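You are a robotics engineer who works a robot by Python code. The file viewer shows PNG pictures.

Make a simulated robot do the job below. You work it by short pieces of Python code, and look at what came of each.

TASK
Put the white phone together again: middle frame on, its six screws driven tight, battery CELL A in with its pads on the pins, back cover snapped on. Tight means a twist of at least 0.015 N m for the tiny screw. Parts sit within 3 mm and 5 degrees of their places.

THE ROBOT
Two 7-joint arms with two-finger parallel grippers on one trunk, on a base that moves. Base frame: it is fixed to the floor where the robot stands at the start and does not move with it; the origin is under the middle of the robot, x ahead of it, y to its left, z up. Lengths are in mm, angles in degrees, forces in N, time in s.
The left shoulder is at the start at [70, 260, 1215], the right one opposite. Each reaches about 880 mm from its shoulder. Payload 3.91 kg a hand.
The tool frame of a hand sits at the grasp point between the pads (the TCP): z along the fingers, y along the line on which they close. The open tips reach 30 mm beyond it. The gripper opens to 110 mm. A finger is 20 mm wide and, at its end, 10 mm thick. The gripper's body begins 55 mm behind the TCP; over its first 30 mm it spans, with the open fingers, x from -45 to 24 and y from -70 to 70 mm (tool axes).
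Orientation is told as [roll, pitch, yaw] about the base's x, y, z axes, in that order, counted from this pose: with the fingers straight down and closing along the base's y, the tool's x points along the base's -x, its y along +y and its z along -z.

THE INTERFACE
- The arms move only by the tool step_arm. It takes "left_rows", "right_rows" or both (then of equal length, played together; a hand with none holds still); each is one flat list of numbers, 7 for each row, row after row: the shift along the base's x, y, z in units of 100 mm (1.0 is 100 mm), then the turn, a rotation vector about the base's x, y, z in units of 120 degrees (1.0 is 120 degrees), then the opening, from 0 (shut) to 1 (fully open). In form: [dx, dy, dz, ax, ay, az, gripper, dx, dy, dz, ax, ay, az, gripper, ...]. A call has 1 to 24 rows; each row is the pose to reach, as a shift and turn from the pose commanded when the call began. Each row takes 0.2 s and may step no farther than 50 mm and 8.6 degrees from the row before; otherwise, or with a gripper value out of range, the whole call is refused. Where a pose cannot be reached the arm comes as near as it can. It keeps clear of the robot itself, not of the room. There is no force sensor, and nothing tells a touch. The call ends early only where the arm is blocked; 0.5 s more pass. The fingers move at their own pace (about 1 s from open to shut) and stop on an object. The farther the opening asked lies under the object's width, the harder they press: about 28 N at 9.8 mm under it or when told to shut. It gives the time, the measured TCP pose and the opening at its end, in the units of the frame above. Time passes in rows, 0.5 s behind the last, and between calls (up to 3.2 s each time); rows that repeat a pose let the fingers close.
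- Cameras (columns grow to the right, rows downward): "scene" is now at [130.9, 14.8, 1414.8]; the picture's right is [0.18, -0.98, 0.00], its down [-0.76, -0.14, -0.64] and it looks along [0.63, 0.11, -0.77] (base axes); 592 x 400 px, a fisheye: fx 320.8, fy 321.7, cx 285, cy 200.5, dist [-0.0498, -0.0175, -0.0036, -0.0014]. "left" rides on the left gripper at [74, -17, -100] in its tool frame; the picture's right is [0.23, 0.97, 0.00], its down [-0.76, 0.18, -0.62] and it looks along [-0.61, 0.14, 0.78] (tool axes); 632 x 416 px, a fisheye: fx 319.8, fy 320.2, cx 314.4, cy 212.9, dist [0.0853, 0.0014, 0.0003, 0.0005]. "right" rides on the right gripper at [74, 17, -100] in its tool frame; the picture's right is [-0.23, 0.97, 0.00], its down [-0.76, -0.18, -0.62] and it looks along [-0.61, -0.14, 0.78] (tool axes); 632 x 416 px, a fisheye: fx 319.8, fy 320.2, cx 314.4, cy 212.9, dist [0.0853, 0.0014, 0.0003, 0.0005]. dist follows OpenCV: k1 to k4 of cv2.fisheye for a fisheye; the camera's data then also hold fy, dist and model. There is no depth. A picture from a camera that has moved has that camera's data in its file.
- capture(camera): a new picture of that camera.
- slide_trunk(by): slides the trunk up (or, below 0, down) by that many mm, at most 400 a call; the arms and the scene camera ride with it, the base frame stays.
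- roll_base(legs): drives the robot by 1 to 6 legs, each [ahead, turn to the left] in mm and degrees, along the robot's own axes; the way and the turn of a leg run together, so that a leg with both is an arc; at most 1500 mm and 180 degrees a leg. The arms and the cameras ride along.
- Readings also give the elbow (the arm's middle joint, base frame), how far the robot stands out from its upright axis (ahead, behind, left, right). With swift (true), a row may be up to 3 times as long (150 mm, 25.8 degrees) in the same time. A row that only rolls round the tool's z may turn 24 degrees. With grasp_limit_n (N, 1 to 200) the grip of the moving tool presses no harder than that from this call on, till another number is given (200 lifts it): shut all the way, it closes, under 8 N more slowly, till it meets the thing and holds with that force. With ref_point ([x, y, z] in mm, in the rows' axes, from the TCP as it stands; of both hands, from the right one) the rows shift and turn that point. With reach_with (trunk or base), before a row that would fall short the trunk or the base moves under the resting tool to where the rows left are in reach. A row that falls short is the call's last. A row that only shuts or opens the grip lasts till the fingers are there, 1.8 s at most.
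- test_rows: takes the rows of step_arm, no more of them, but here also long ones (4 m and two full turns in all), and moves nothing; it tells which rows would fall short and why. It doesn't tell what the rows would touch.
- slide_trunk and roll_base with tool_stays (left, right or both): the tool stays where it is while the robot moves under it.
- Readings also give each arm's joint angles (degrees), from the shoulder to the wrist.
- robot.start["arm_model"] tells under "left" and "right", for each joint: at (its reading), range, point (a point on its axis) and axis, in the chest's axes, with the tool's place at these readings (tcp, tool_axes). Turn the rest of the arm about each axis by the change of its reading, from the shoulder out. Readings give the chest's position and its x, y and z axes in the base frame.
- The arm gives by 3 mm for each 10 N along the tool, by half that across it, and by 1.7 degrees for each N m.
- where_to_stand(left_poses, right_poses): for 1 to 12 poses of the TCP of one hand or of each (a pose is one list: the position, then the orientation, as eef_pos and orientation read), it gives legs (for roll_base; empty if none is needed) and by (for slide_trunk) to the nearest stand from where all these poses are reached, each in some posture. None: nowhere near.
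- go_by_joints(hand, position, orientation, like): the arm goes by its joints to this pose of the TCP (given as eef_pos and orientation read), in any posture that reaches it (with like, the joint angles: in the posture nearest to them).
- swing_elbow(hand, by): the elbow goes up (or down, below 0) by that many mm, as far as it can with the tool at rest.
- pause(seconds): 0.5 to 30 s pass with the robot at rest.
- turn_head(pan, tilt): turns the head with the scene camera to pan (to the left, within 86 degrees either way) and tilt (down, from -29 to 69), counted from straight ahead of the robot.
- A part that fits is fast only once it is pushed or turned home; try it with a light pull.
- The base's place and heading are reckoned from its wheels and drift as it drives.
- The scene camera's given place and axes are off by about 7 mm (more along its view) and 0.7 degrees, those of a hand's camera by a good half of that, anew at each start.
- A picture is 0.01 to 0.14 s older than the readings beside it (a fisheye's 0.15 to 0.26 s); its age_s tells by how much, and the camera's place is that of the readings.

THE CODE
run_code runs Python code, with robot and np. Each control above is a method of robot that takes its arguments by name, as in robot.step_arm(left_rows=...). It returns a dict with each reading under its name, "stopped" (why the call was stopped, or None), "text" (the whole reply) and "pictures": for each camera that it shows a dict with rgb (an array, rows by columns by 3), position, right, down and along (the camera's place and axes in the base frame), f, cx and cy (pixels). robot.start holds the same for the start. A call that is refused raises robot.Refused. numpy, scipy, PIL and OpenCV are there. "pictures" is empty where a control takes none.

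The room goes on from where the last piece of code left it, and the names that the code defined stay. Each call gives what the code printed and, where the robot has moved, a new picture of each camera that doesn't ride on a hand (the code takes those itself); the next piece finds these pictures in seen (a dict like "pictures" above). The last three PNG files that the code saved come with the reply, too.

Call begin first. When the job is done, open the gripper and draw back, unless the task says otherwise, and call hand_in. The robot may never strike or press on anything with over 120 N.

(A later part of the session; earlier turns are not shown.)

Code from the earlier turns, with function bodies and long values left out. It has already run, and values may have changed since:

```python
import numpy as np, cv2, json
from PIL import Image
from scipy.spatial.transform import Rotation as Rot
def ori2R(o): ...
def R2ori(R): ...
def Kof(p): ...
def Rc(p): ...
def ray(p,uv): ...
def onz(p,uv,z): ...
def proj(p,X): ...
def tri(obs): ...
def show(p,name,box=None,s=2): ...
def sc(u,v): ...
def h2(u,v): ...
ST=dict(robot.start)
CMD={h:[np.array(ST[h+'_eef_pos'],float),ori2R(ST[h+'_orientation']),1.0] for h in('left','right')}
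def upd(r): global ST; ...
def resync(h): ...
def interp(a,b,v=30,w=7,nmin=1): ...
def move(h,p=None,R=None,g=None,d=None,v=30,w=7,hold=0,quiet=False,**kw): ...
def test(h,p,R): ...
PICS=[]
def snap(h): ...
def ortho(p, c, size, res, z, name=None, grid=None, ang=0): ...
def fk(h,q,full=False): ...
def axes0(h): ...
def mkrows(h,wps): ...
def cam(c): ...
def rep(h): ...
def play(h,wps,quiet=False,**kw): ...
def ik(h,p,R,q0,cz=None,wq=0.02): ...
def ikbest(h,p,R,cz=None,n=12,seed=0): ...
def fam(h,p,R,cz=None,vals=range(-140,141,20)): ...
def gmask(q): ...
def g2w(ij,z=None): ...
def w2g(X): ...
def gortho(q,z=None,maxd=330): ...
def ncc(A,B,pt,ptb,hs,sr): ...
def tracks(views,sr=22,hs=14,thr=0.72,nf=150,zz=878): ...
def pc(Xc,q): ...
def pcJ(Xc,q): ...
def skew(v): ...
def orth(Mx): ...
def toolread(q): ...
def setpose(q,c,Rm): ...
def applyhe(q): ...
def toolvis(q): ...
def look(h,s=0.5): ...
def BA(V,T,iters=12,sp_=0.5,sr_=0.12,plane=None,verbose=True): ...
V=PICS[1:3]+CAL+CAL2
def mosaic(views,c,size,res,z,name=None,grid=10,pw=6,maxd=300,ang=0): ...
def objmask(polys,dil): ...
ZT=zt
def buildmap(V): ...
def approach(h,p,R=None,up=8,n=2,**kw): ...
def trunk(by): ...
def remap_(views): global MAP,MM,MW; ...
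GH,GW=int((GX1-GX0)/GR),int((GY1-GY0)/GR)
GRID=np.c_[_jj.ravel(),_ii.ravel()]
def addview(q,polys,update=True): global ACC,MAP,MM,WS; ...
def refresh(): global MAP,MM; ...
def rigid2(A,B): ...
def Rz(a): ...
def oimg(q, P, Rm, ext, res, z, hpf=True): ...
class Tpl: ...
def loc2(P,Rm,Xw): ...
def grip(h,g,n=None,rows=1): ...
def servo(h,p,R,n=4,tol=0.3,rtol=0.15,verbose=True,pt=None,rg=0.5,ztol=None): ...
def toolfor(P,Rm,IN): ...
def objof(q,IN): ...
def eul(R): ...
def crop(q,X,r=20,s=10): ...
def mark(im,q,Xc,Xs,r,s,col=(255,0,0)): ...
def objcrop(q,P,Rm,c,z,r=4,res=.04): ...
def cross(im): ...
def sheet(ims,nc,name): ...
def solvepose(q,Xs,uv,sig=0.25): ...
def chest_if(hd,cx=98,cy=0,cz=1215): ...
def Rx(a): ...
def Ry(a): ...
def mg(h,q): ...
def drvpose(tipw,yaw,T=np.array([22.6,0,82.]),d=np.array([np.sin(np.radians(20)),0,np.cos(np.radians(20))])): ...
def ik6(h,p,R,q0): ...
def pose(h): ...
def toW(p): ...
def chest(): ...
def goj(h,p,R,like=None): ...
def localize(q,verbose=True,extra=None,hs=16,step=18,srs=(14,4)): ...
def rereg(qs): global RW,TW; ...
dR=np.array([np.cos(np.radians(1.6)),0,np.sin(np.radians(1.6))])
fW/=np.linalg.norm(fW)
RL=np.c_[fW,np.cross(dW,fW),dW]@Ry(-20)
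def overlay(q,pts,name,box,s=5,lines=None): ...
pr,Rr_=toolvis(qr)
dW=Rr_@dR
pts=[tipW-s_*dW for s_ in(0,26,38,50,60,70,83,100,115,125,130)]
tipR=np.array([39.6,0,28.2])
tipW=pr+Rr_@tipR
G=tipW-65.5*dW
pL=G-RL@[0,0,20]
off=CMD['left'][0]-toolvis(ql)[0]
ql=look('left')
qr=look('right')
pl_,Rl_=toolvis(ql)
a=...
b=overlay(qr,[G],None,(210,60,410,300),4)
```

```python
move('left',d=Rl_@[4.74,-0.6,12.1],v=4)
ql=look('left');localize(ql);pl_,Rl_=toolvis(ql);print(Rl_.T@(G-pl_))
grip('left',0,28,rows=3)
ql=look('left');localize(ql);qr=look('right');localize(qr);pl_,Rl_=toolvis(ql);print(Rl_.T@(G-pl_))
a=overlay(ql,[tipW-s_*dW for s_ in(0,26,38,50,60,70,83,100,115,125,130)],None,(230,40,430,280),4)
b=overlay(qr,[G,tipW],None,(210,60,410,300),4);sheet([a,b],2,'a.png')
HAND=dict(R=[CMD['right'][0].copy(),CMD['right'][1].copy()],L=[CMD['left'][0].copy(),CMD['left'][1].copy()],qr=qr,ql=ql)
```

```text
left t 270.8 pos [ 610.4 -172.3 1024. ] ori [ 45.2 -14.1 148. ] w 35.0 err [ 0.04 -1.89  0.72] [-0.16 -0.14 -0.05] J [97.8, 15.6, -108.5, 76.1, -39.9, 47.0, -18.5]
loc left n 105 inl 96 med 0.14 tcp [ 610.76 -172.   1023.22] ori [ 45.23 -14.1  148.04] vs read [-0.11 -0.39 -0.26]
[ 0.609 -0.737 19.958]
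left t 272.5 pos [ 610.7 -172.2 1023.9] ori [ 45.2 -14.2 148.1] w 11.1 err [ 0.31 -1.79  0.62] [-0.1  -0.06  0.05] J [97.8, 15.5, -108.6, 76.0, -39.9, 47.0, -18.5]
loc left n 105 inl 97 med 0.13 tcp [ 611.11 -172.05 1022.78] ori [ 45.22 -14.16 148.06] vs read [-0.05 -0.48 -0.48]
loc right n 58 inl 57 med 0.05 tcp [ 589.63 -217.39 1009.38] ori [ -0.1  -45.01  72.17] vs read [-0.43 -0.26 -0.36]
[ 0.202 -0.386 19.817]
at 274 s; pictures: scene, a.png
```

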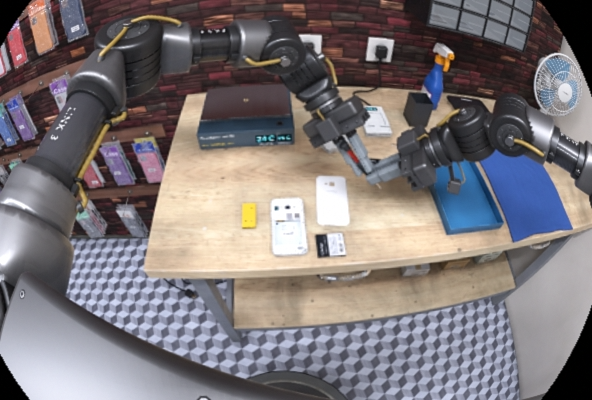

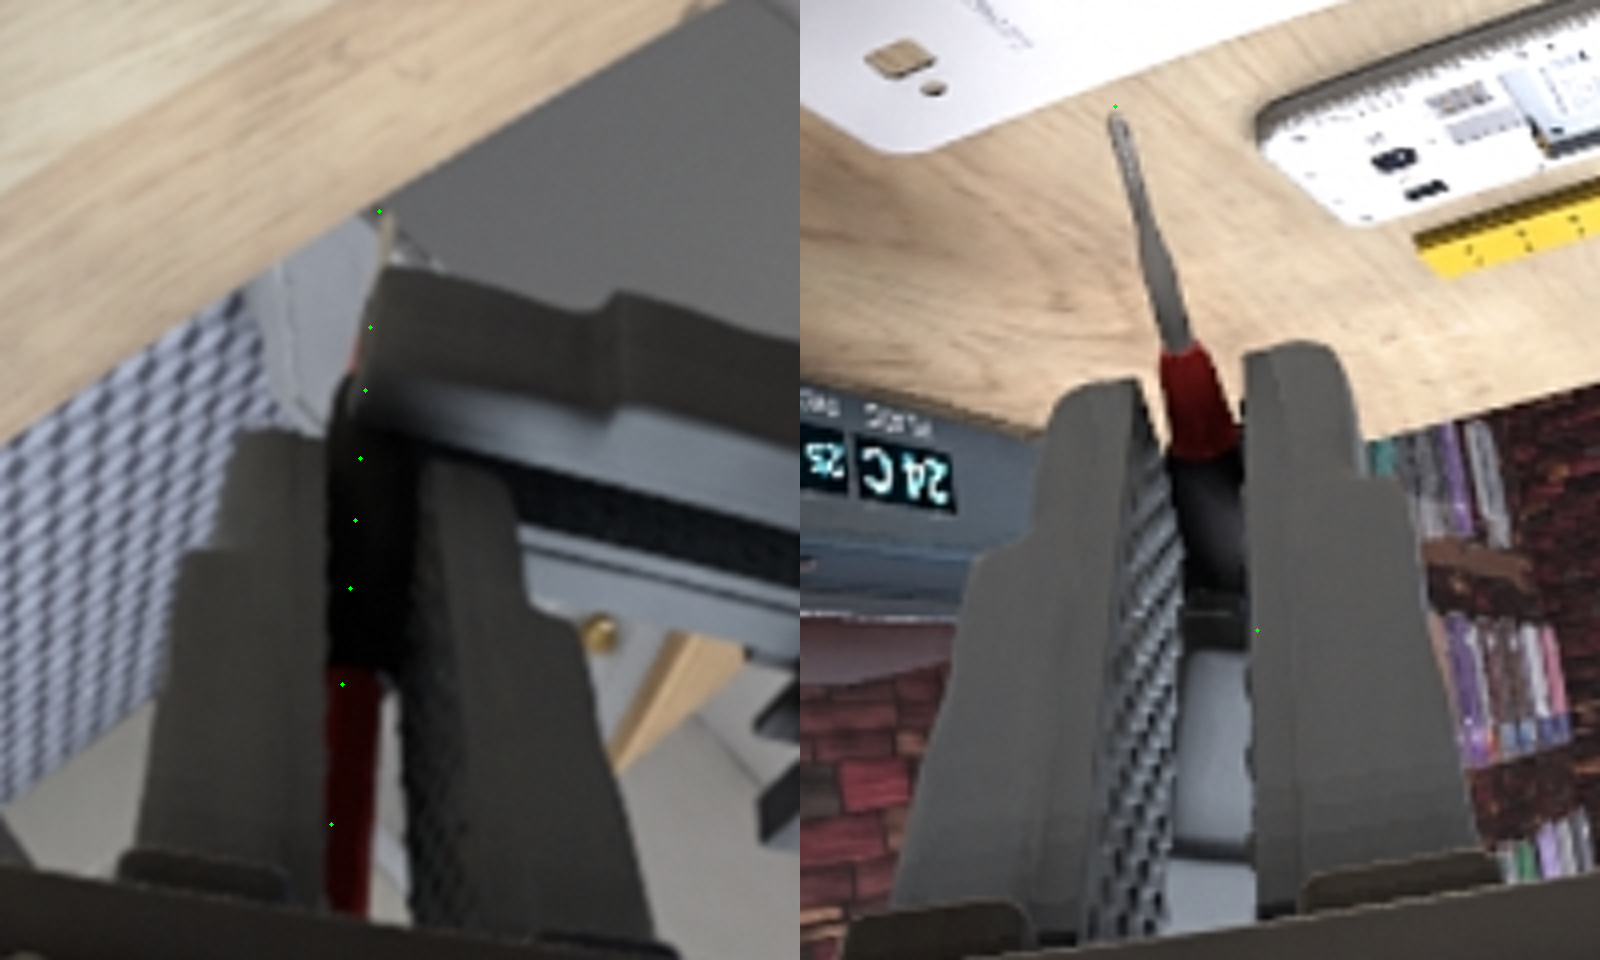

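```python
grip('right',.45,200,rows=3)
move('right',d=-25*Rr_[:,2],v=8)
ql=look('left');localize(ql);qr=look('right');localize(qr)
show(ql,'a.png');show(qr,'b.png')
```

```text
right t 274.7 pos [ 589.8 -216.6 1008.9] ori [ -0.1 -44.9  72.1] w 48.9 err [-0.2  -1.62 -1.12] [-0.12 -0.04  0.02] J [95.7, 30.5, -105.1, 98.6, -33.9, 17.8, 75.9]
right t 275.9 pos [ 582.8 -231.8 1027.8] ori [ -0.1 -44.9  72.1] w 48.9 err [-1.78  0.06  0.11] [-0.12 -0.04  0.02] J [97.6, 33.0, -104.4, 100.0, -35.4, 19.7, 76.1]
loc left n 101 inl 92 med 0.11 tcp [ 611.04 -172.26 1022.68] ori [ 45.26 -14.17 148.01] vs read [ 0.03 -0.47 -0.6 ]
loc right n 63 inl 61 med 0.06 tcp [ 583.88 -232.54 1027.63] ori [ -0.12 -45.02  72.16] vs read [ 0.68 -0.57  0.03]
at 277 s; pictures: scene, a.png, b.png
```

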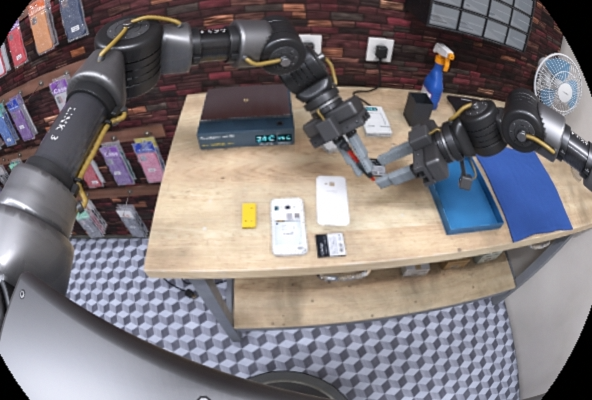

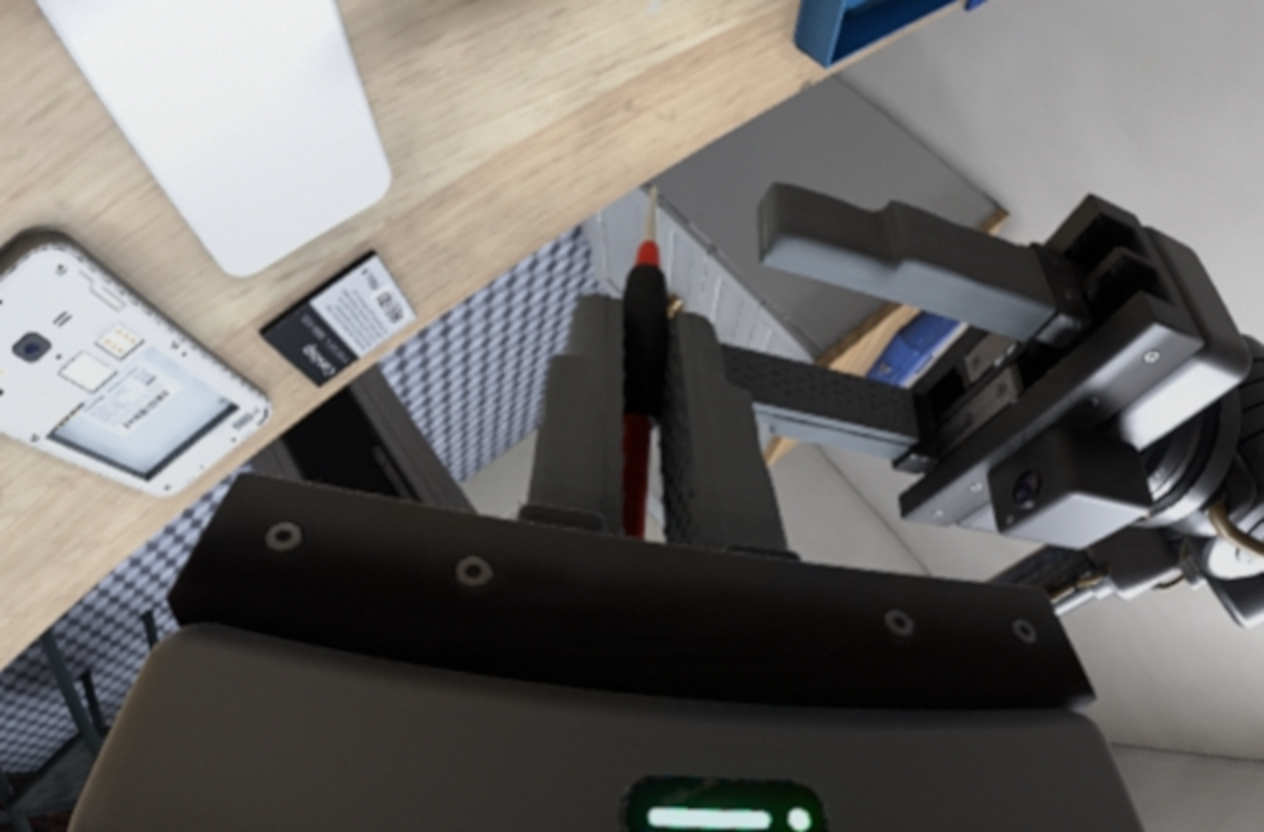

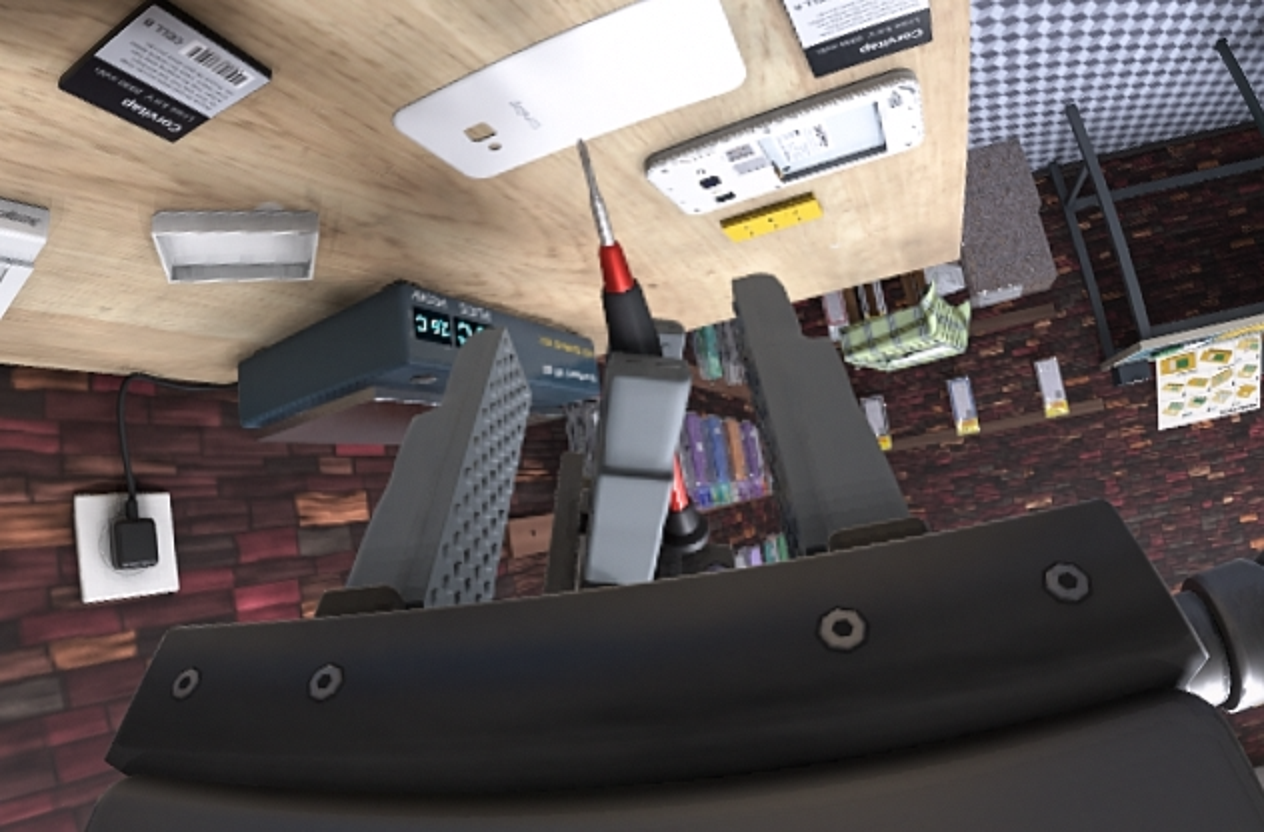

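```python
move('right',d=-45*Rr_[:,2],g=1,v=15)
TIP=np.array([22.4,0,81.5]);DAX=np.array([np.sin(np.radians(20)),0,np.cos(np.radians(20))])
def Rdrv(yaw):
    # tool orientation that makes the driver axis vertical; yaw as for the hand
    ax=np.cross([0,0,1.],DAX);A=Rot.from_rotvec(ax/np.linalg.norm(ax)*np.arccos(DAX[2])).as_matrix()
    return ori2R([0,0,yaw])@A.T
def tip2tool(t,yaw): R=Rdrv(yaw);return np.array(t,float)-R@TIP,R
move('left',d=[0,60,30],v=20)
p_,R_=tip2tool([594,39,ZT+60],200);move('left',p_,R_,v=20)
p_,R_=tip2tool([594,39,ZT+25],270);move('left',p_,R_,v=15)
move('right',[594,-90,ZT+75],[0,-45,90],v=20)
move('right',[594,-35,ZT+40],[0,-45,90],v=10)
ql=look('left');localize(ql);qr=look('right');localize(qr);show(ql,'a.png');show(qr,'b.png')
```

```text
right t 278.0 pos [ 573.4 -262.2 1060.5] ori [ -0.1 -45.   72.1] w 110.2 err [-1.38 -0.07  1.  ] [-0.02 -0.07  0.02] J [101.1, 37.3, -103.3, 101.2, -38.2, 23.9, 75.7]
left t 279.3 pos [ 609.5 -112.8 1054.5] ori [ 45.2 -14.1 148. ] w 11.1 err [-0.84 -2.39  1.22] [-0.16 -0.14 -0.05] J [101.5, 24.8, -107.4, 85.6, -42.4, 47.3, -18.6]
left t 281.6 pos [ 601.4   40.2 1026.3] ori [  -0.1  -20.1 -159.9] w 11.1 err [ 0.94 -1.1   1.6 ] [0.05 0.13 0.05] J [111.9, 31.4, -115.3, 103.0, -65.4, 34.1, 21.1]
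left t 284.3 pos [595.4  42.3 990. ] ori [ -0.2 -20.  -90.1] w 11.1 err [ 1.36 -3.55  0.3 ] [ 0.    0.19 -0.18] J [104.6, 43.7, -107.5, 122.0, -58.3, 3.1, 96.6]
right t 287.1 pos [592.2 -89.4 956.1] ori [  0.2 -44.9  89.8] w 110.2 err [-1.82  0.59  0.64] [-0.1   0.14 -0.07] J [91.8, 11.3, -108.4, 85.8, -31.5, 25.2, 67.2]
right t 289.0 pos [593.7 -35.  920.2] ori [  0.2 -44.9  89.8] w 110.2 err [-0.29 -0.05 -0.26] [-0.1   0.14 -0.07] J [87.2, 4.3, -108.2, 81.1, -30.8, 21.3, 67.3]
loc left n 193 inl 165 med 0.19 tcp [593.93  42.71 989.24] ori [ -0.24 -20.23 -90.29] vs read [-1.43 -0.43 -1.07]
localize failed 0
at 290 s; pictures: scene, a.png, b.png
```

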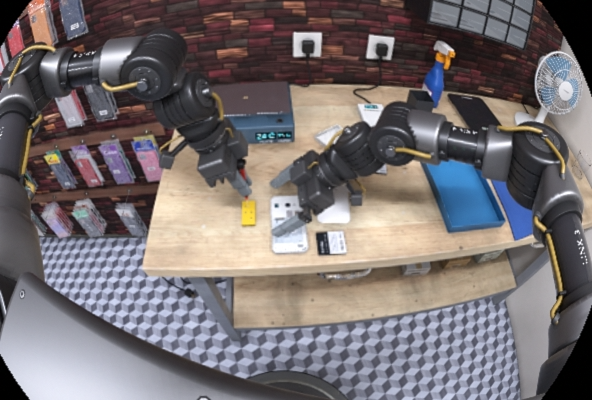

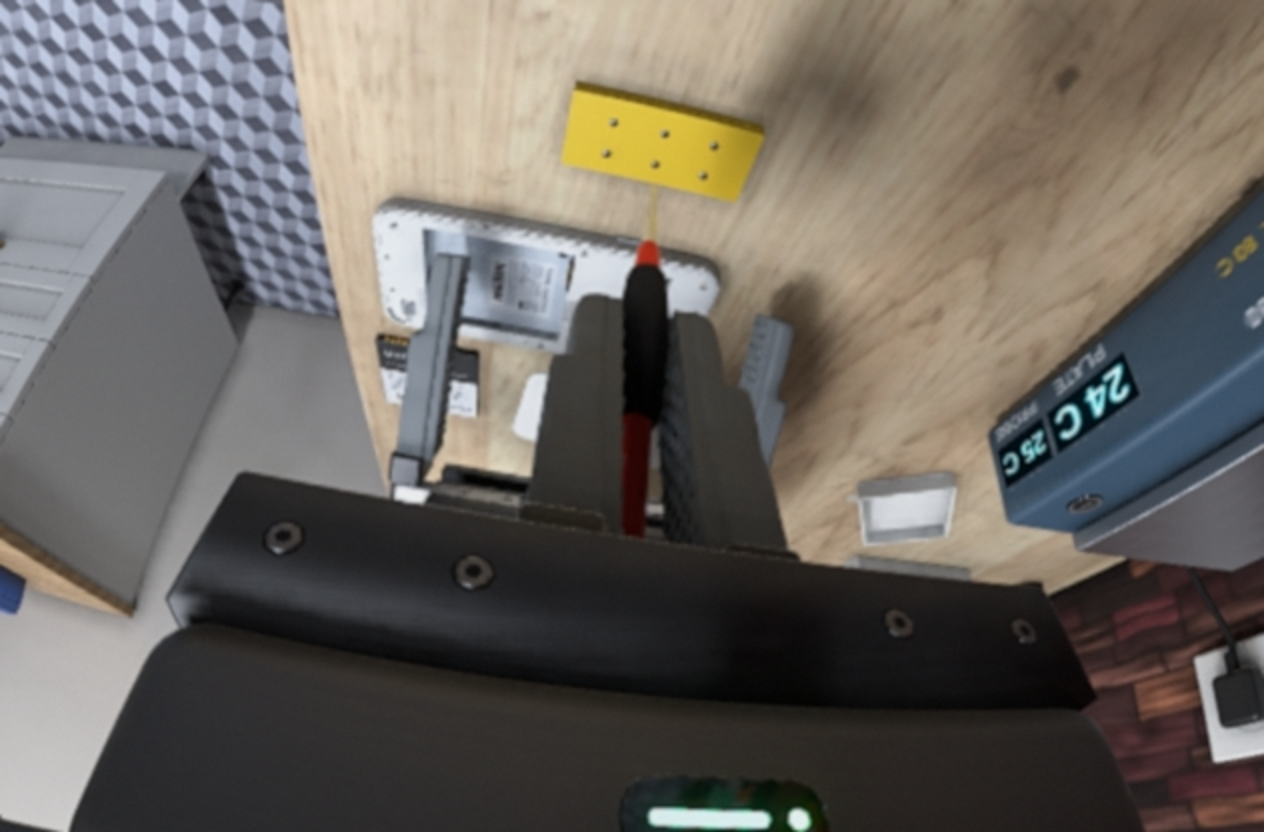

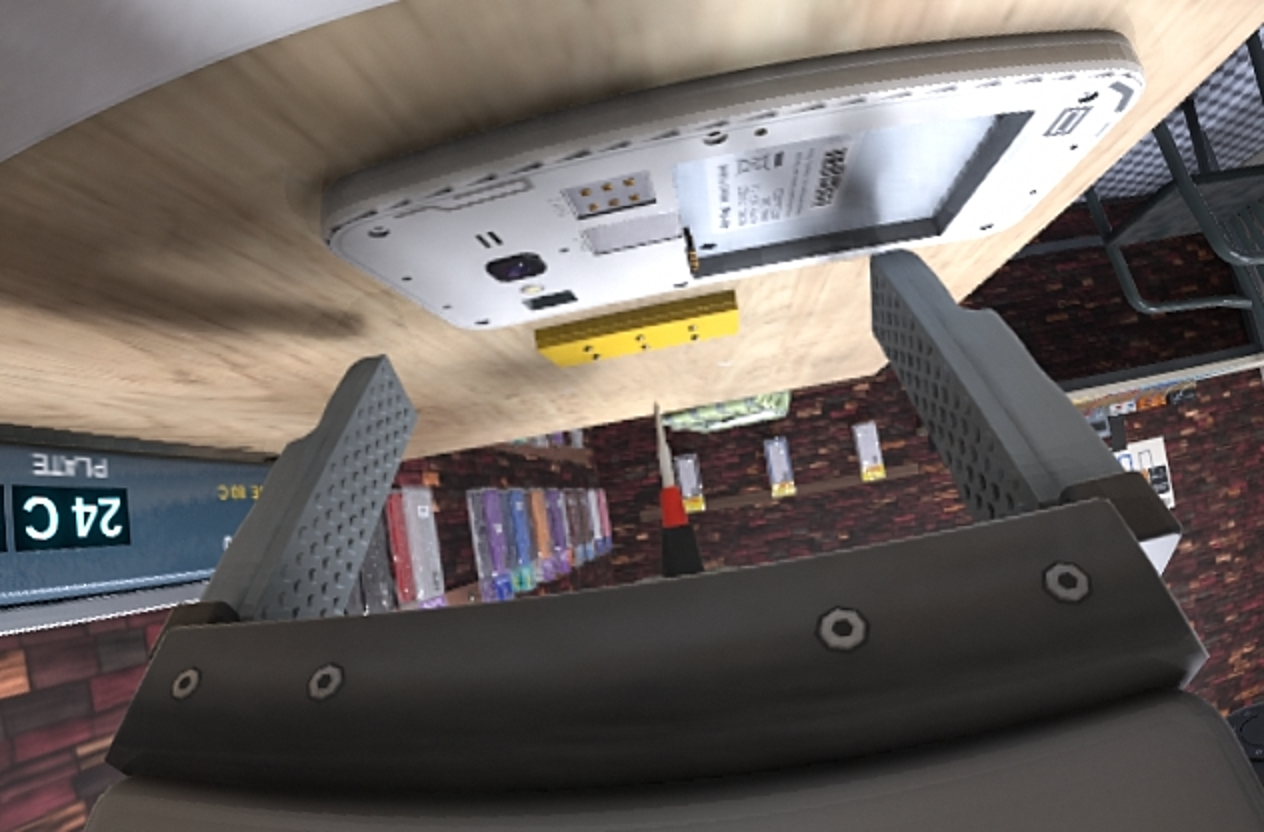

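```python
def gortho(q,z=None,maxd=330):
    X=g2w(GRID,z);d=X-q['position'];dist=np.linalg.norm(d,axis=1)
    minel=0.5 if q['position'][2]-ZT>105 else 0.26
    ok=(dist<=maxd)&(-d[:,2]/dist>=minel)&(d@q['along']>0.3*dist)
    uv=np.full((len(X),2),-10,np.float32);uv[ok]=proj(q,X[ok])
    mx,my=uv[:,0].reshape(GH,GW),uv[:,1].reshape(GH,GW)
    g=cv2.cvtColor(q['rgb'],cv2.COLOR_RGB2GRAY).astype(np.float32)
    im=cv2.remap(g,mx,my,cv2.INTER_CUBIC)
    mk=cv2.remap(gmask(q),mx,my,cv2.INTER_NEAREST,borderValue=0)
    valid=((mx>1)&(my>1)&(mx<630)&(my<414)).astype(np.float32)
    lg=np.log(np.maximum(im,0)+20)*valid
    hp=cv2.GaussianBlur(lg,(0,0),1.0)/np.maximum(cv2.GaussianBlur(valid,(0,0),1.0),1e-3)-cv2.GaussianBlur(lg,(0,0),6)/np.maximum(cv2.GaussianBlur(valid,(0,0),6),1e-3)
    return hp*valid,mk
def avg(h,n=3):
    q=look(h);ims=[q['rgb'].astype(np.float32)]
    for i in range(n-1): ims.append(cam(h)['rgb'].astype(np.float32))
    q['rgb']=np.clip(np.mean(ims,0)+.5,0,255).astype(np.uint8);return q
def spin(t,y0,y1,step=6,**kw):
    n=max(1,int(np.ceil(abs(y1-y0)/step)));g=CMD['left'][2];t=np.array(t,float)
    t0=CMD['left'][0]+CMD['left'][1]@TIP
    wps=[(*tip2tool(t0+(t-t0)*i/n,y0+(y1-y0)*i/n),g) for i in range(1,n+1)]
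    return play('left',wps,**kw)
move('right',[594,-62,ZT+50],[0,-35,90],v=10)
TC=[];y0=270
for y in (270,320,225,180):
    spin([594,39,ZT+18],y0,y);y0=y
    ql=avg('left');localize(ql);qr=avg('right');localize(qr);TC.append((ql,qr))
ims=[]
for ql,qr in TC:
    p_,R_=toolvis(ql);t=p_+R_@TIP;dd=R_@DAX
    for q in(ql,qr): ims.append(mark(crop(q,t-12*dd,36,6),q,t-12*dd,[t,t-26*dd],36,6,(0,255,0)))
sheet(ims[0::2]+ims[1::2],4,'a.png')
```

```text
right t 291.0 pos [591.5 -60.6 931.3] ori [ -0.1 -35.1  89.9] w 110.2 err [-2.46  1.39  0.84] [ 0.1  -0.08 -0.17] J [93.0, 3.4, -110.1, 83.2, -37.8, 20.0, 69.7]
left t 291.7 pos [594.1  42.8 982. ] ori [ -0.2 -20.  -90.2] w 11.1 err [ 0.09 -2.98 -0.7 ] [ 0.    0.19 -0.28] J [104.1, 43.8, -107.5, 121.9, -58.2, 2.9, 96.2]
loc left n 229 inl 216 med 0.18 tcp [594.08  42.96 981.79] ori [ -0.27 -20.25 -90.29] vs read [-1.05  0.21 -0.69]
loc right n 115 inl 91 med 0.20 tcp [592.3  -61.78 930.02] ori [ -0.02 -35.08  89.82] vs read [-0.04 -0.56 -0.91]
left t 295.0 pos [589.6  42.  982.3] ori [  0.1 -19.9 -40.1] w 11.1 err [ 0.88 -1.39 -0.4 ] [ 0.14  0.02 -0.08] J [106.0, 35.4, -109.1, 131.0, -68.1, -15.4, 161.4]
loc left n 317 inl 303 med 0.11 tcp [589.77  40.98 981.11] ori [ -0.05 -20.08 -40.25] vs read [-0.77 -0.5  -1.39]
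loc right n 120 inl 103 med 0.17 tcp [592.83 -61.68 930.38] ori [  0.   -35.05  89.78] vs read [ 0.06 -0.55 -0.91]
left t 299.6 pos [598.3  41.7 982.5] ori [   0.   -20.4 -135.1] w 11.1 err [-0.53 -2.1  -0.2 ] [-0.28  0.28 -0.11] J [104.9, 38.2, -110.4, 108.8, -61.2, 22.1, 46.3]
loc left n 246 inl 235 med 0.12 tcp [599.17  41.54 981.37] ori [   0.    -20.34 -135.1 ] vs read [ 0.08 -0.05 -1.03]
loc right n 113 inl 99 med 0.15 tcp [592.79 -61.53 930.39] ori [  0.02 -35.03  89.76] vs read [ 0.02 -0.39 -0.89]
left t 302.7 pos [600.7  35.6 982.4] ori [  0.1 -20.1 180. ] w 11.1 err [-0.13 -3.4  -0.3 ] [-0.09  0.1   0.02] J [110.1, 24.9, -121.1, 98.8, -65.0, 34.8, 0.4]
loc left n 301 inl 280 med 0.11 tcp [601.52  36.91 981.33] ori [   0.17  -20.22 -179.99] vs read [ 0.55  0.62 -0.79]
loc right n 117 inl 97 med 0.16 tcp [592.82 -61.64 930.31] ori [  0.   -35.06  89.79] vs read [ 0.1  -0.41 -0.92]
at 304 s; pictures: scene, a.png
```

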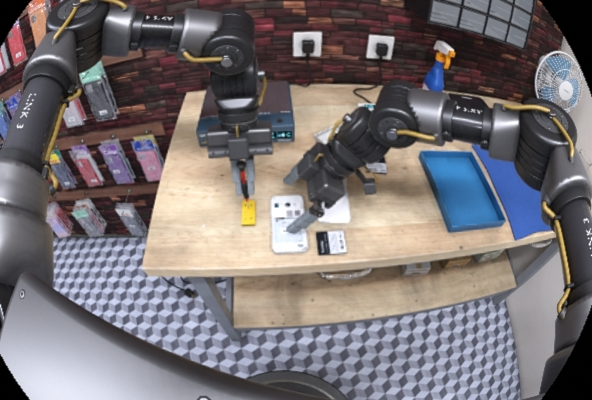

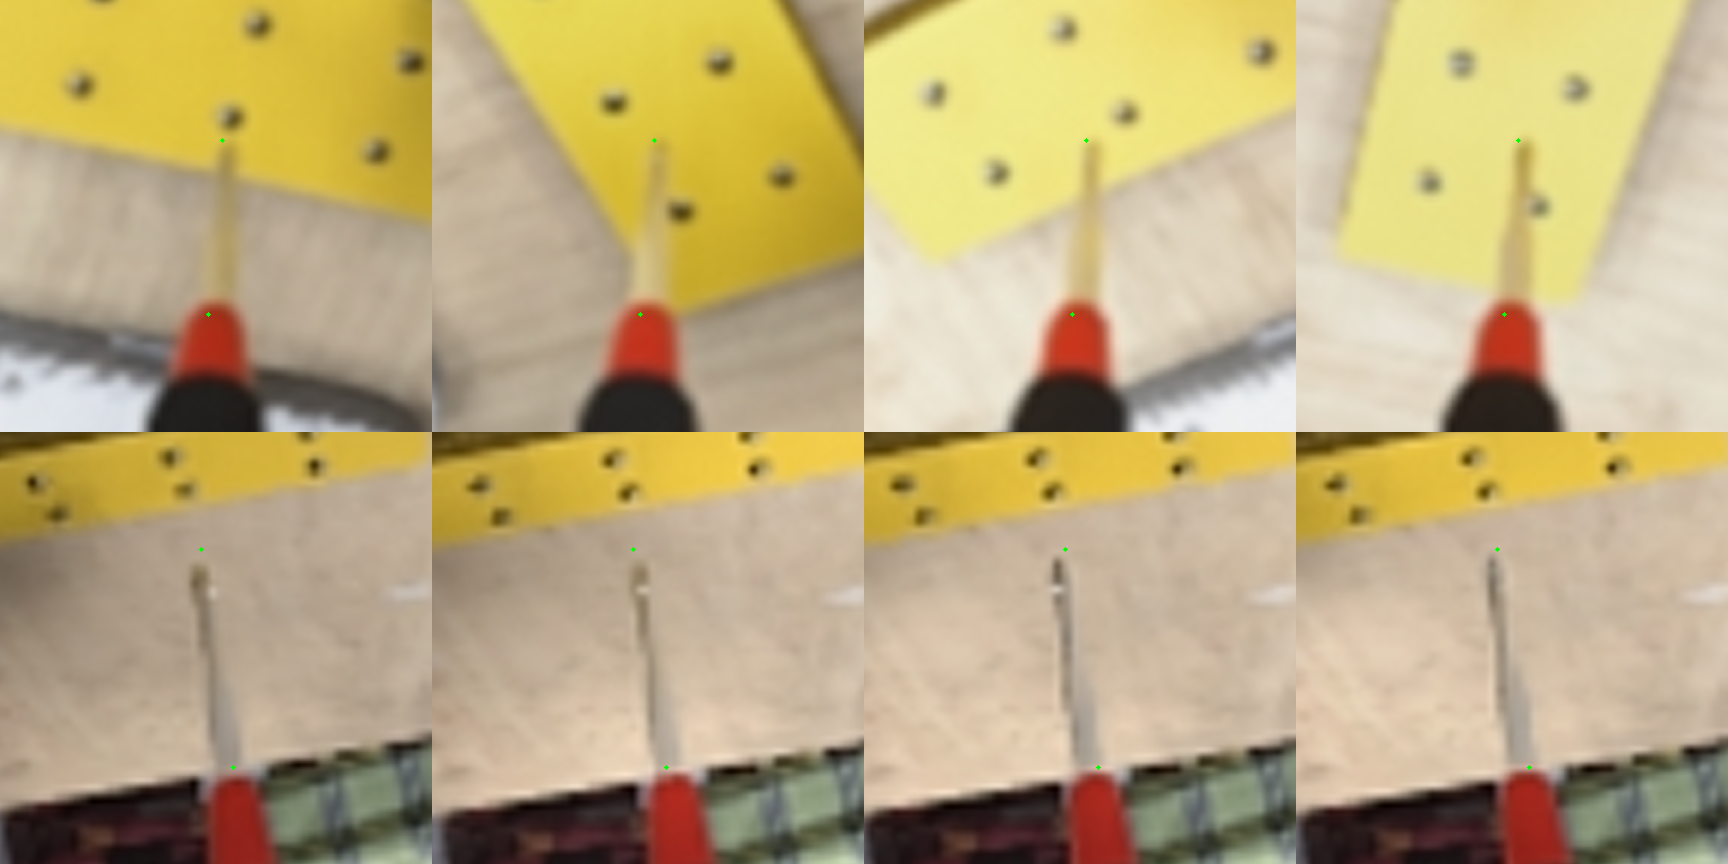

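```python
def strip(q,t,dd,s0=-6,s1=56,hw=9,res=.08):
    v=t-20*dd-q['position'];n=np.cross(dd,v);n/=np.linalg.norm(n)
    S_=np.arange(s1,s0,-res);U=np.arange(-hw,hw+1e-6,res)
    Xg=t[None,None]-S_[:,None,None]*dd+U[None,:,None]*n
    uv=proj(q,Xg.reshape(-1,3)).astype(np.float32)
    return cv2.remap(q['rgb'],uv[:,0].reshape(len(S_),-1),uv[:,1].reshape(len(S_),-1),cv2.INTER_CUBIC),S_,U,n
def stripim(q,t,dd,**kw):
    im,S_,U,n=strip(q,t,dd,**kw);im=im.copy();c=len(U)//2
    for s_ in np.arange(np.ceil(S_[-1]/2)*2,S_[0],2):
        i=int(np.argmin(np.abs(S_-s_)));cv2.circle(im,(c,i),1,(0,255,0),-1)
        if s_%10==0: cv2.line(im,(0,i),(12,i),(0,255,0));cv2.putText(im,'%d'%s_,(14,i+4),0,.4,(0,255,0))
    return im
ims=[]
for ql,qr in TC:
    p_,R_=toolvis(ql);ims.append(stripim(qr,p_+R_@TIP,R_@DAX))
for ql,qr in TC[:3]:
    p_,R_=toolvis(ql);ims.append(stripim(ql,p_+R_@TIP,R_@DAX))
sheet(ims,7,'a.png')
```

```text
at 304 s; pictures: a.png
```

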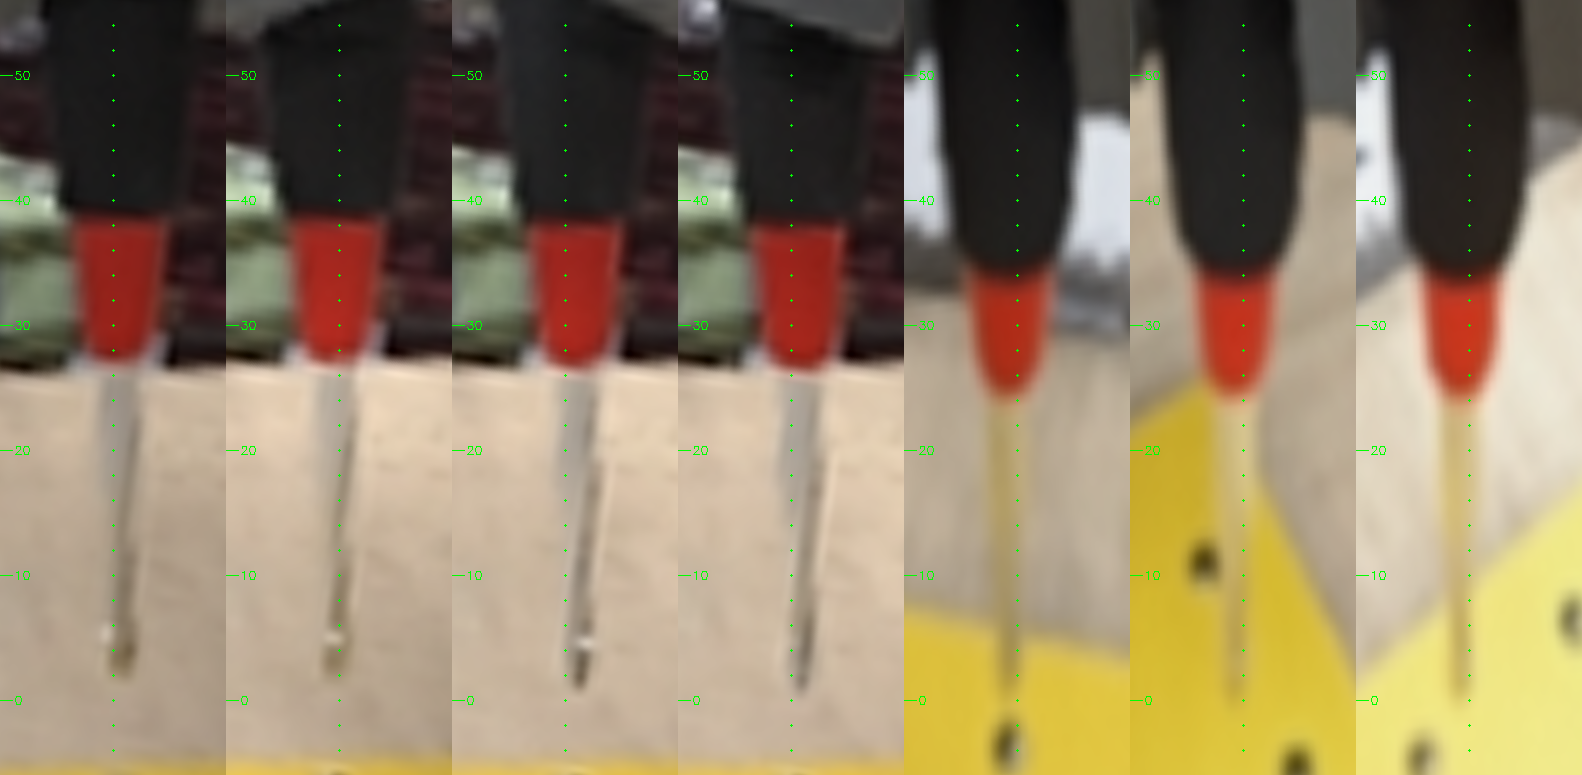

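```python
def halfc(pr,U):
    i=int(np.argmax(cv2.GaussianBlur(pr[None].astype(np.float32),(0,0),10)[0]));pk=np.median(pr[max(0,i-10):i+10]);out=[]
    for sg in(-1,1):
        j=i
        bg=np.median(pr[np.abs(U-(U[i]+sg*5.5))<.8]);h=(pk+bg)/2
        while 0<j<len(pr)-1 and pr[j]>h: j+=sg
        out.append(U[j]-sg*(U[1]-U[0])*(h-pr[j])/(pr[j-sg]-pr[j]+1e-9))
    return (out[0]+out[1])/2,out[1]-out[0]
def conec(q,t,dd):
    im,S_,U,n=strip(q,t,dd);im=im.astype(float);red=im[...,0]-(im[...,1]+im[...,2])/2
    c,w=halfc(red[(S_>28)&(S_<32.5)].mean(0),U);return c,w,n
A=[];b=[]
e1=np.cross([0,1,0],DAX);e2=np.array([0,1.,0])
for ql,qr in TC:
    p_,R_=toolvis(ql)
    for q in(ql,qr):
        c,w,n=conec(q,p_+R_@TIP,R_@DAX);nt=R_.T@n;A.append([nt@e1,nt@e2,q['cam']=='right']);b.append(c);print(q['cam'],round(c,2),round(w,2),np.round(A[-1],2))
x,*_=np.linalg.lstsq(np.array(A,float),b,rcond=None);print(x,np.array(A,float)@x-b)
TIP=TIP+x[0]*e1+x[1]*e2-0.7*DAX;print(TIP)
ims=[]
for ql,qr in TC:
    p_,R_=toolvis(ql);ims.append(stripim(qr,p_+R_@TIP,R_@DAX,s1=32,s0=-4,hw=4.5,res=.04))
for ql,qr in TC[:4]:
    p_,R_=toolvis(ql);ims.append(stripim(ql,p_+R_@TIP,R_@DAX,s1=32,s0=-4,hw=4.5,res=.04))
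sheet(ims,8,'a.png')
```

```text
left -0.49 5.78 [-0.18 -0.98  0.  ]
right 0.43 5.59 [-0.09  1.    1.  ]
left -0.59 5.62 [-0.18 -0.98  0.  ]
right -0.34 5.51 [-0.82  0.57  1.  ]
left -0.57 5.56 [-0.18 -0.98  0.  ]
right 0.82 5.71 [0.64 0.77 1.  ]
left -0.6 5.6 [-0.18 -0.98  0.  ]
right 0.72 5.84 [1.  0.1 1. ]
[0.703 0.451 0.005] [-0.074 -0.033  0.018  0.026 -0.003 -0.017  0.028  0.025]
[22.821  0.451 80.602]
at 304 s; pictures: a.png
```

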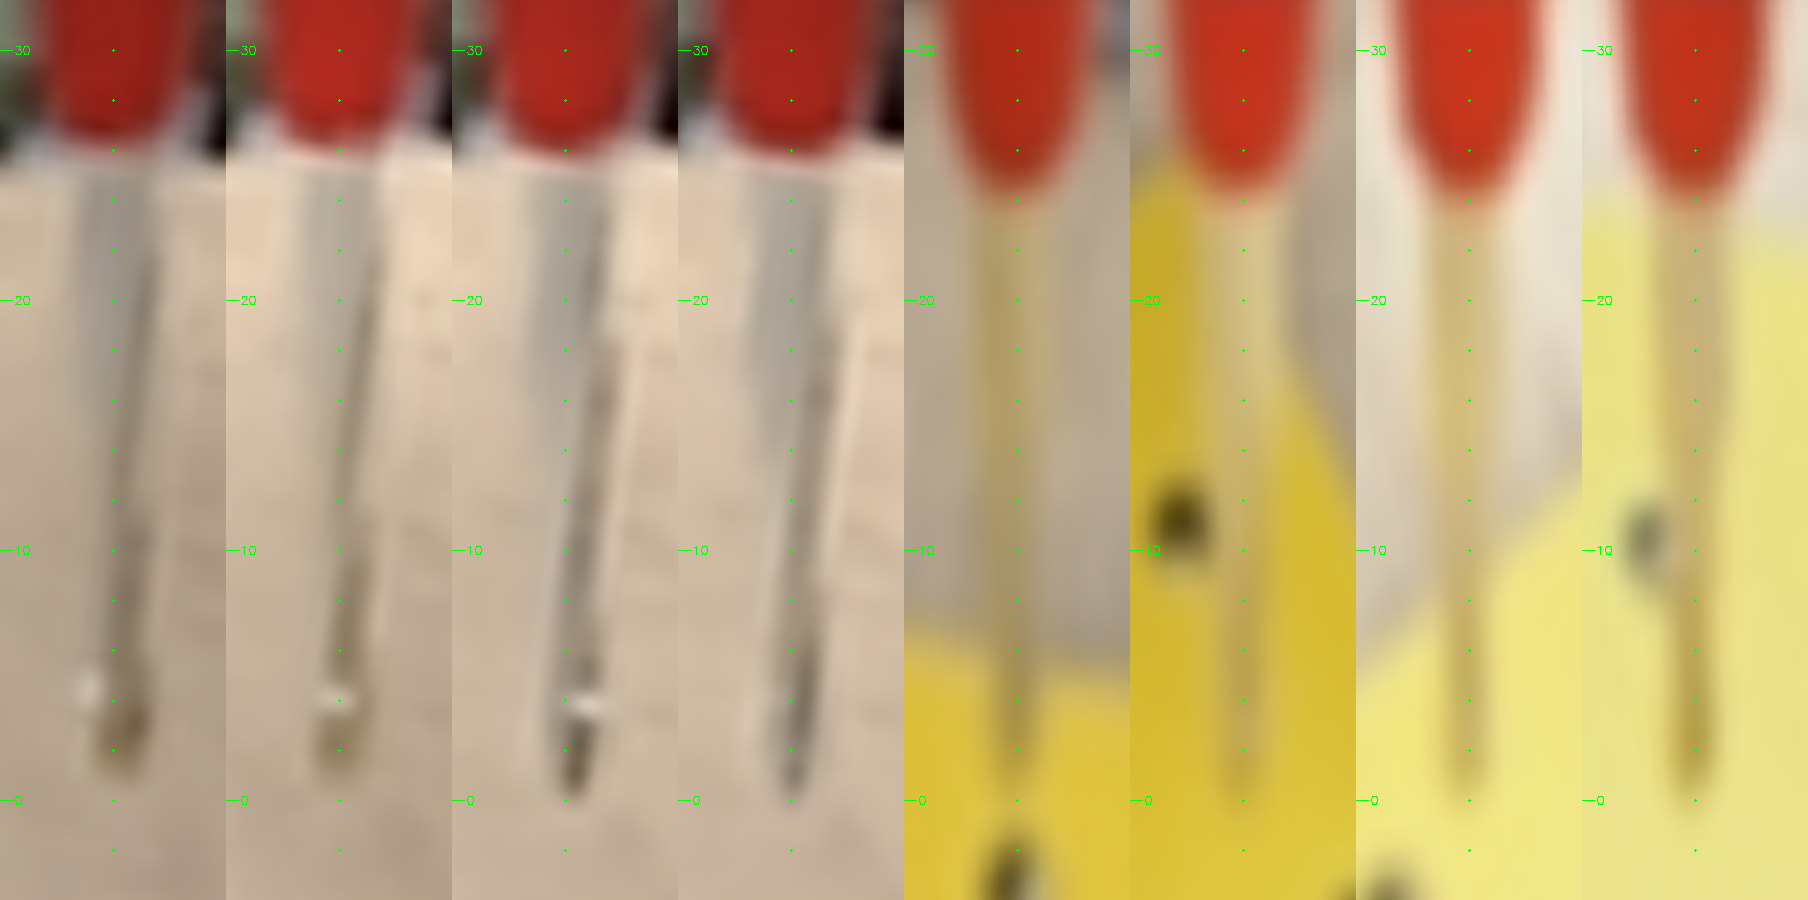

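```python
SC0=np.array([(610.5,45.3),(610.3,33),(594.2,45.3),(594.2,33),(578.2,45.3),(578,33)])
def blob(q,X0,r=3.2):
    im,mk=oimg(q,np.array([X0[0],X0[1],0]),np.eye(3),(-5,5,-5,5),.1,X0[2],False)
    if mk.min()==0: return None
    im=im.astype(float);yel=(im[...,0]+im[...,1])/2-im[...,2]
    ii,jj=np.mgrid[0:im.shape[0],0:im.shape[1]];u=5-ii*.1;v=5-jj*.1;rr=np.hypot(u,v)
    bg=np.median(yel[(rr>3.3)&(rr<4.5)])
    if bg<70: return None
    w=np.clip(1-yel/bg-.15,0,1)*(rr<r)
    if w.sum()<30: return None
    return proj(q,[X0[0]+(w*u).sum()/w.sum(),X0[1]+(w*v).sum()/w.sum(),X0[2]])[0]
RV=[q for q in PICS if q['cam']=='right' and (q.get('loc') or any(q is v for v in V))]
SCR=[]
for s_ in SC0:
    obs=[];seenp=[]
    for q in RV:
        X0=np.r_[s_,ZT+7];d=X0-q['position']
        if np.linalg.norm(d)>240 or any(np.linalg.norm(q['position']-c)<8 for c in seenp): continue
        u=blob(q,X0)
        if u is not None: obs.append((q,u));seenp.append(q['position'])
    X_,res=tri(obs);good=[o for o,r in zip(obs,res) if np.abs(r).max()<.5];X_,res=tri(good);SCR.append(X_);print(np.round(X_-[0,0,ZT],2),len(obs),len(good),np.std(res).round(2))
SCR=np.array(SCR)
best=sorted(RV,key=lambda q:np.linalg.norm(q['position']-SCR[3]))[:40]
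a=mosaic([q for q in best if q['position'][2]>ZT+110][:14],(594,39),(70,40),.08,SCR[:,2].mean(),None,pw=4)
b=crop(TC[3][1],SCR[3],36,12)[::-1,::-1]
sheet([a,b],2,'a.png')
```

```text
[610.99  43.17   7.43] 10 10 0.13
[610.92  31.27   7.15] 13 13 0.08
[594.93  43.23   7.41] 8 8 0.18
[594.95  31.32   7.17] 12 12 0.08
[579.    43.35   7.27] 9 9 0.14
[578.93  31.31   7.17] 10 10 0.07
at 304 s; pictures: a.png
```

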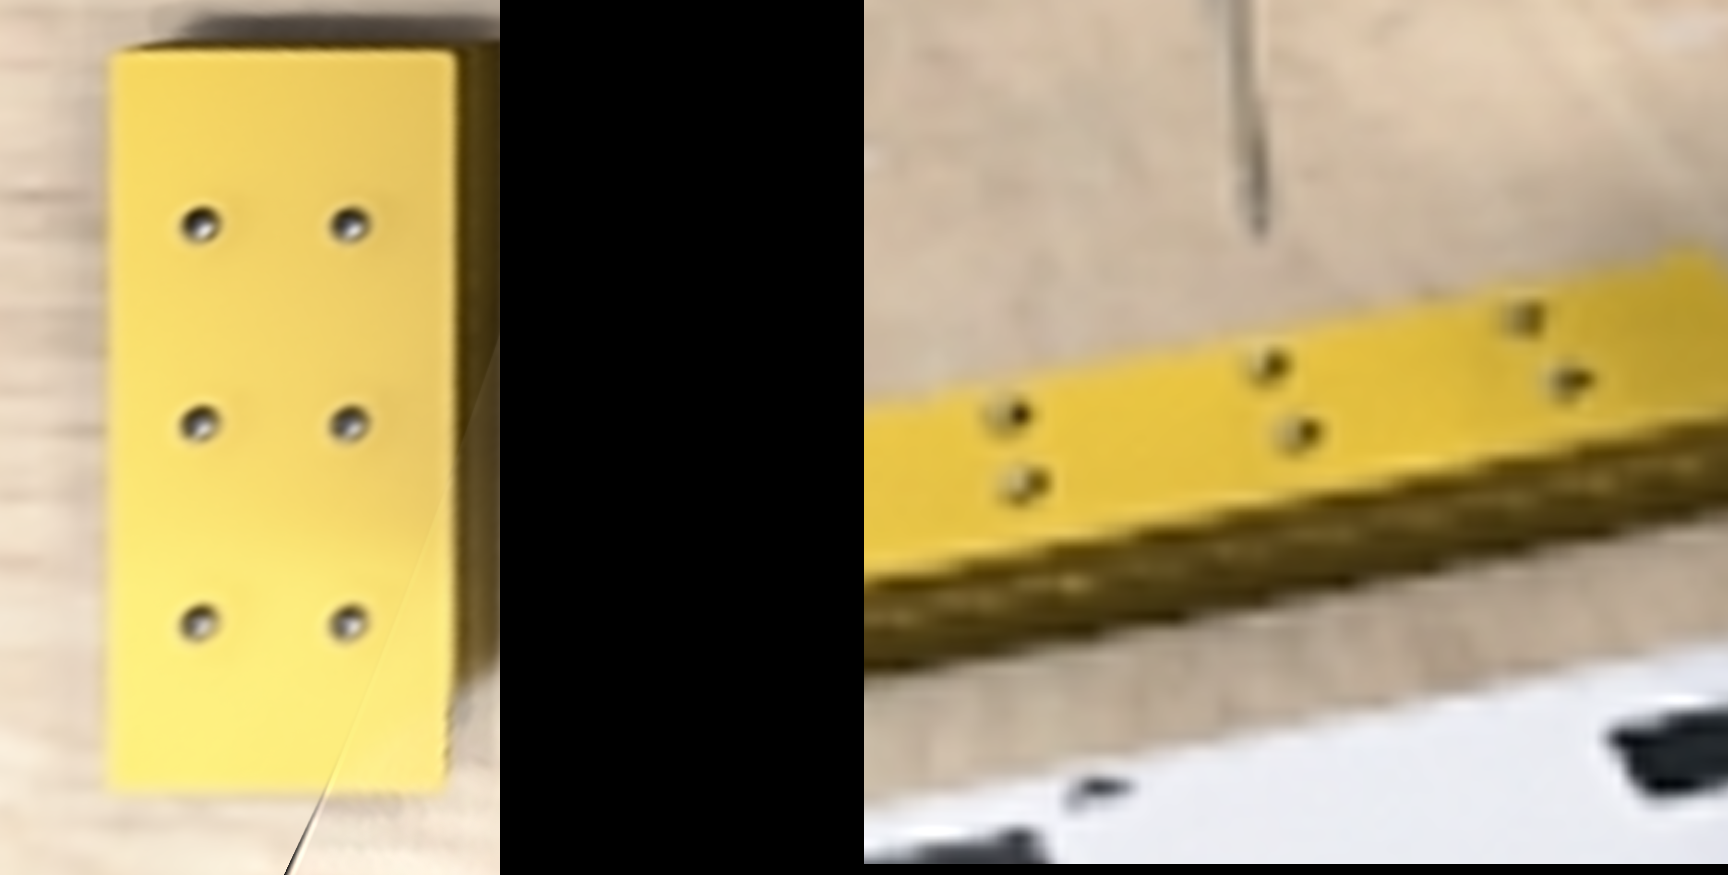

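```python
SCR=np.array([(x,y,ZT+7.5) for x in(610.95,594.95,578.95) for y in(43.3,31.3)])
YAW=180.;OFF=np.array([0.,2.,0.5])
def ctip(): return CMD['left'][0]+CMD['left'][1]@TIP
def tipof(q): p,R=toolvis(q);return p+R@TIP,R@DAX
def gotip(t,yaw=None,v=10,step=6,hold=0,quiet=True,**kw):
    # t: commanded tip place
    global YAW
    yaw=YAW if yaw is None else yaw;t=np.array(t,float);t0=ctip();g=CMD['left'][2]
    n=int(max(1,np.ceil(abs(yaw-YAW)/step),np.ceil(np.linalg.norm(t-t0)/v)))
    wps=[(*tip2tool(t0+(t-t0)*i/n,YAW+(yaw-YAW)*i/n),g) for i in range(1,n+1)];wps+=[wps[-1]]*hold
    r=play('left',wps,quiet=quiet,**kw);YAW=yaw
    return r
def seetip(n=1,verbose=False):
    q=avg('left',n);localize(q,verbose);t,d=tipof(q);return q,t,d
def centre(t,n=3,up=2):
    # average the command-to-real offset over a few arrivals from above
    global OFF
    es=[]
    for i in range(n):
        c=np.array(t)+OFF;gotip(c+[0,0,up]);gotip(c)
        q,tt,d=seetip();es.append(c-tt);OFF=np.mean(es,0);print(' at',np.round(tt-t,2),'tilt',np.round(np.degrees(d[:2]),2),'OFF',np.round(OFF,2))
    return q,tt
S0=SCR[5]
gotip(S0+[0,0,10]+OFF,270)
q,tt=centre(S0+[0,0,2.5],4)
move('right',[580,-50,ZT+45],[0,-35,90],v=10)
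qr=avg('right');localize(qr)
def duo(ql,qr,X,name='a.png',r=20,s=14,pts=()):
    a=mark(crop(ql,X,r,s),ql,X,[X,*pts],r,s,(0,255,0));b=mark(crop(qr,X,r,s),qr,X,[X,*pts],r,s,(0,255,0))[::-1,::-1]
    if name: sheet([a,b],2,name)
    return [a,b]
duo(q,qr,S0,pts=[tt]);
```

```text
at [ 1.09 -0.33 -0.86] tilt [-0.15 -0.16] OFF [-1.09  2.33  1.36]
 at [-0.68 -0.94  0.2 ] tilt [-0.13 -0.16] OFF [-0.75  2.8   1.26]
 at [-0.1  -0.72  0.42] tilt [-0.13 -0.15] OFF [-0.72  3.04  1.12]
 at [-0.61  0.56  0.01] tilt [-0.16 -0.15] OFF [-0.57  2.9   1.12]
right t 314.6 pos [578.3 -50.1 925.3] ori [ -0.  -35.1  89.8] w 110.2 err [-1.74 -0.14 -0.16] [ 0.1  -0.   -0.21] J [93.1, 2.9, -111.0, 86.3, -36.2, 17.4, 72.2]
loc right n 99 inl 86 med 0.19 tcp [578.62 -50.15 923.91] ori [ -0.   -35.13  89.85] vs read [ 0.3  -0.21 -1.4 ]
at 315 s; pictures: scene, a.png
```

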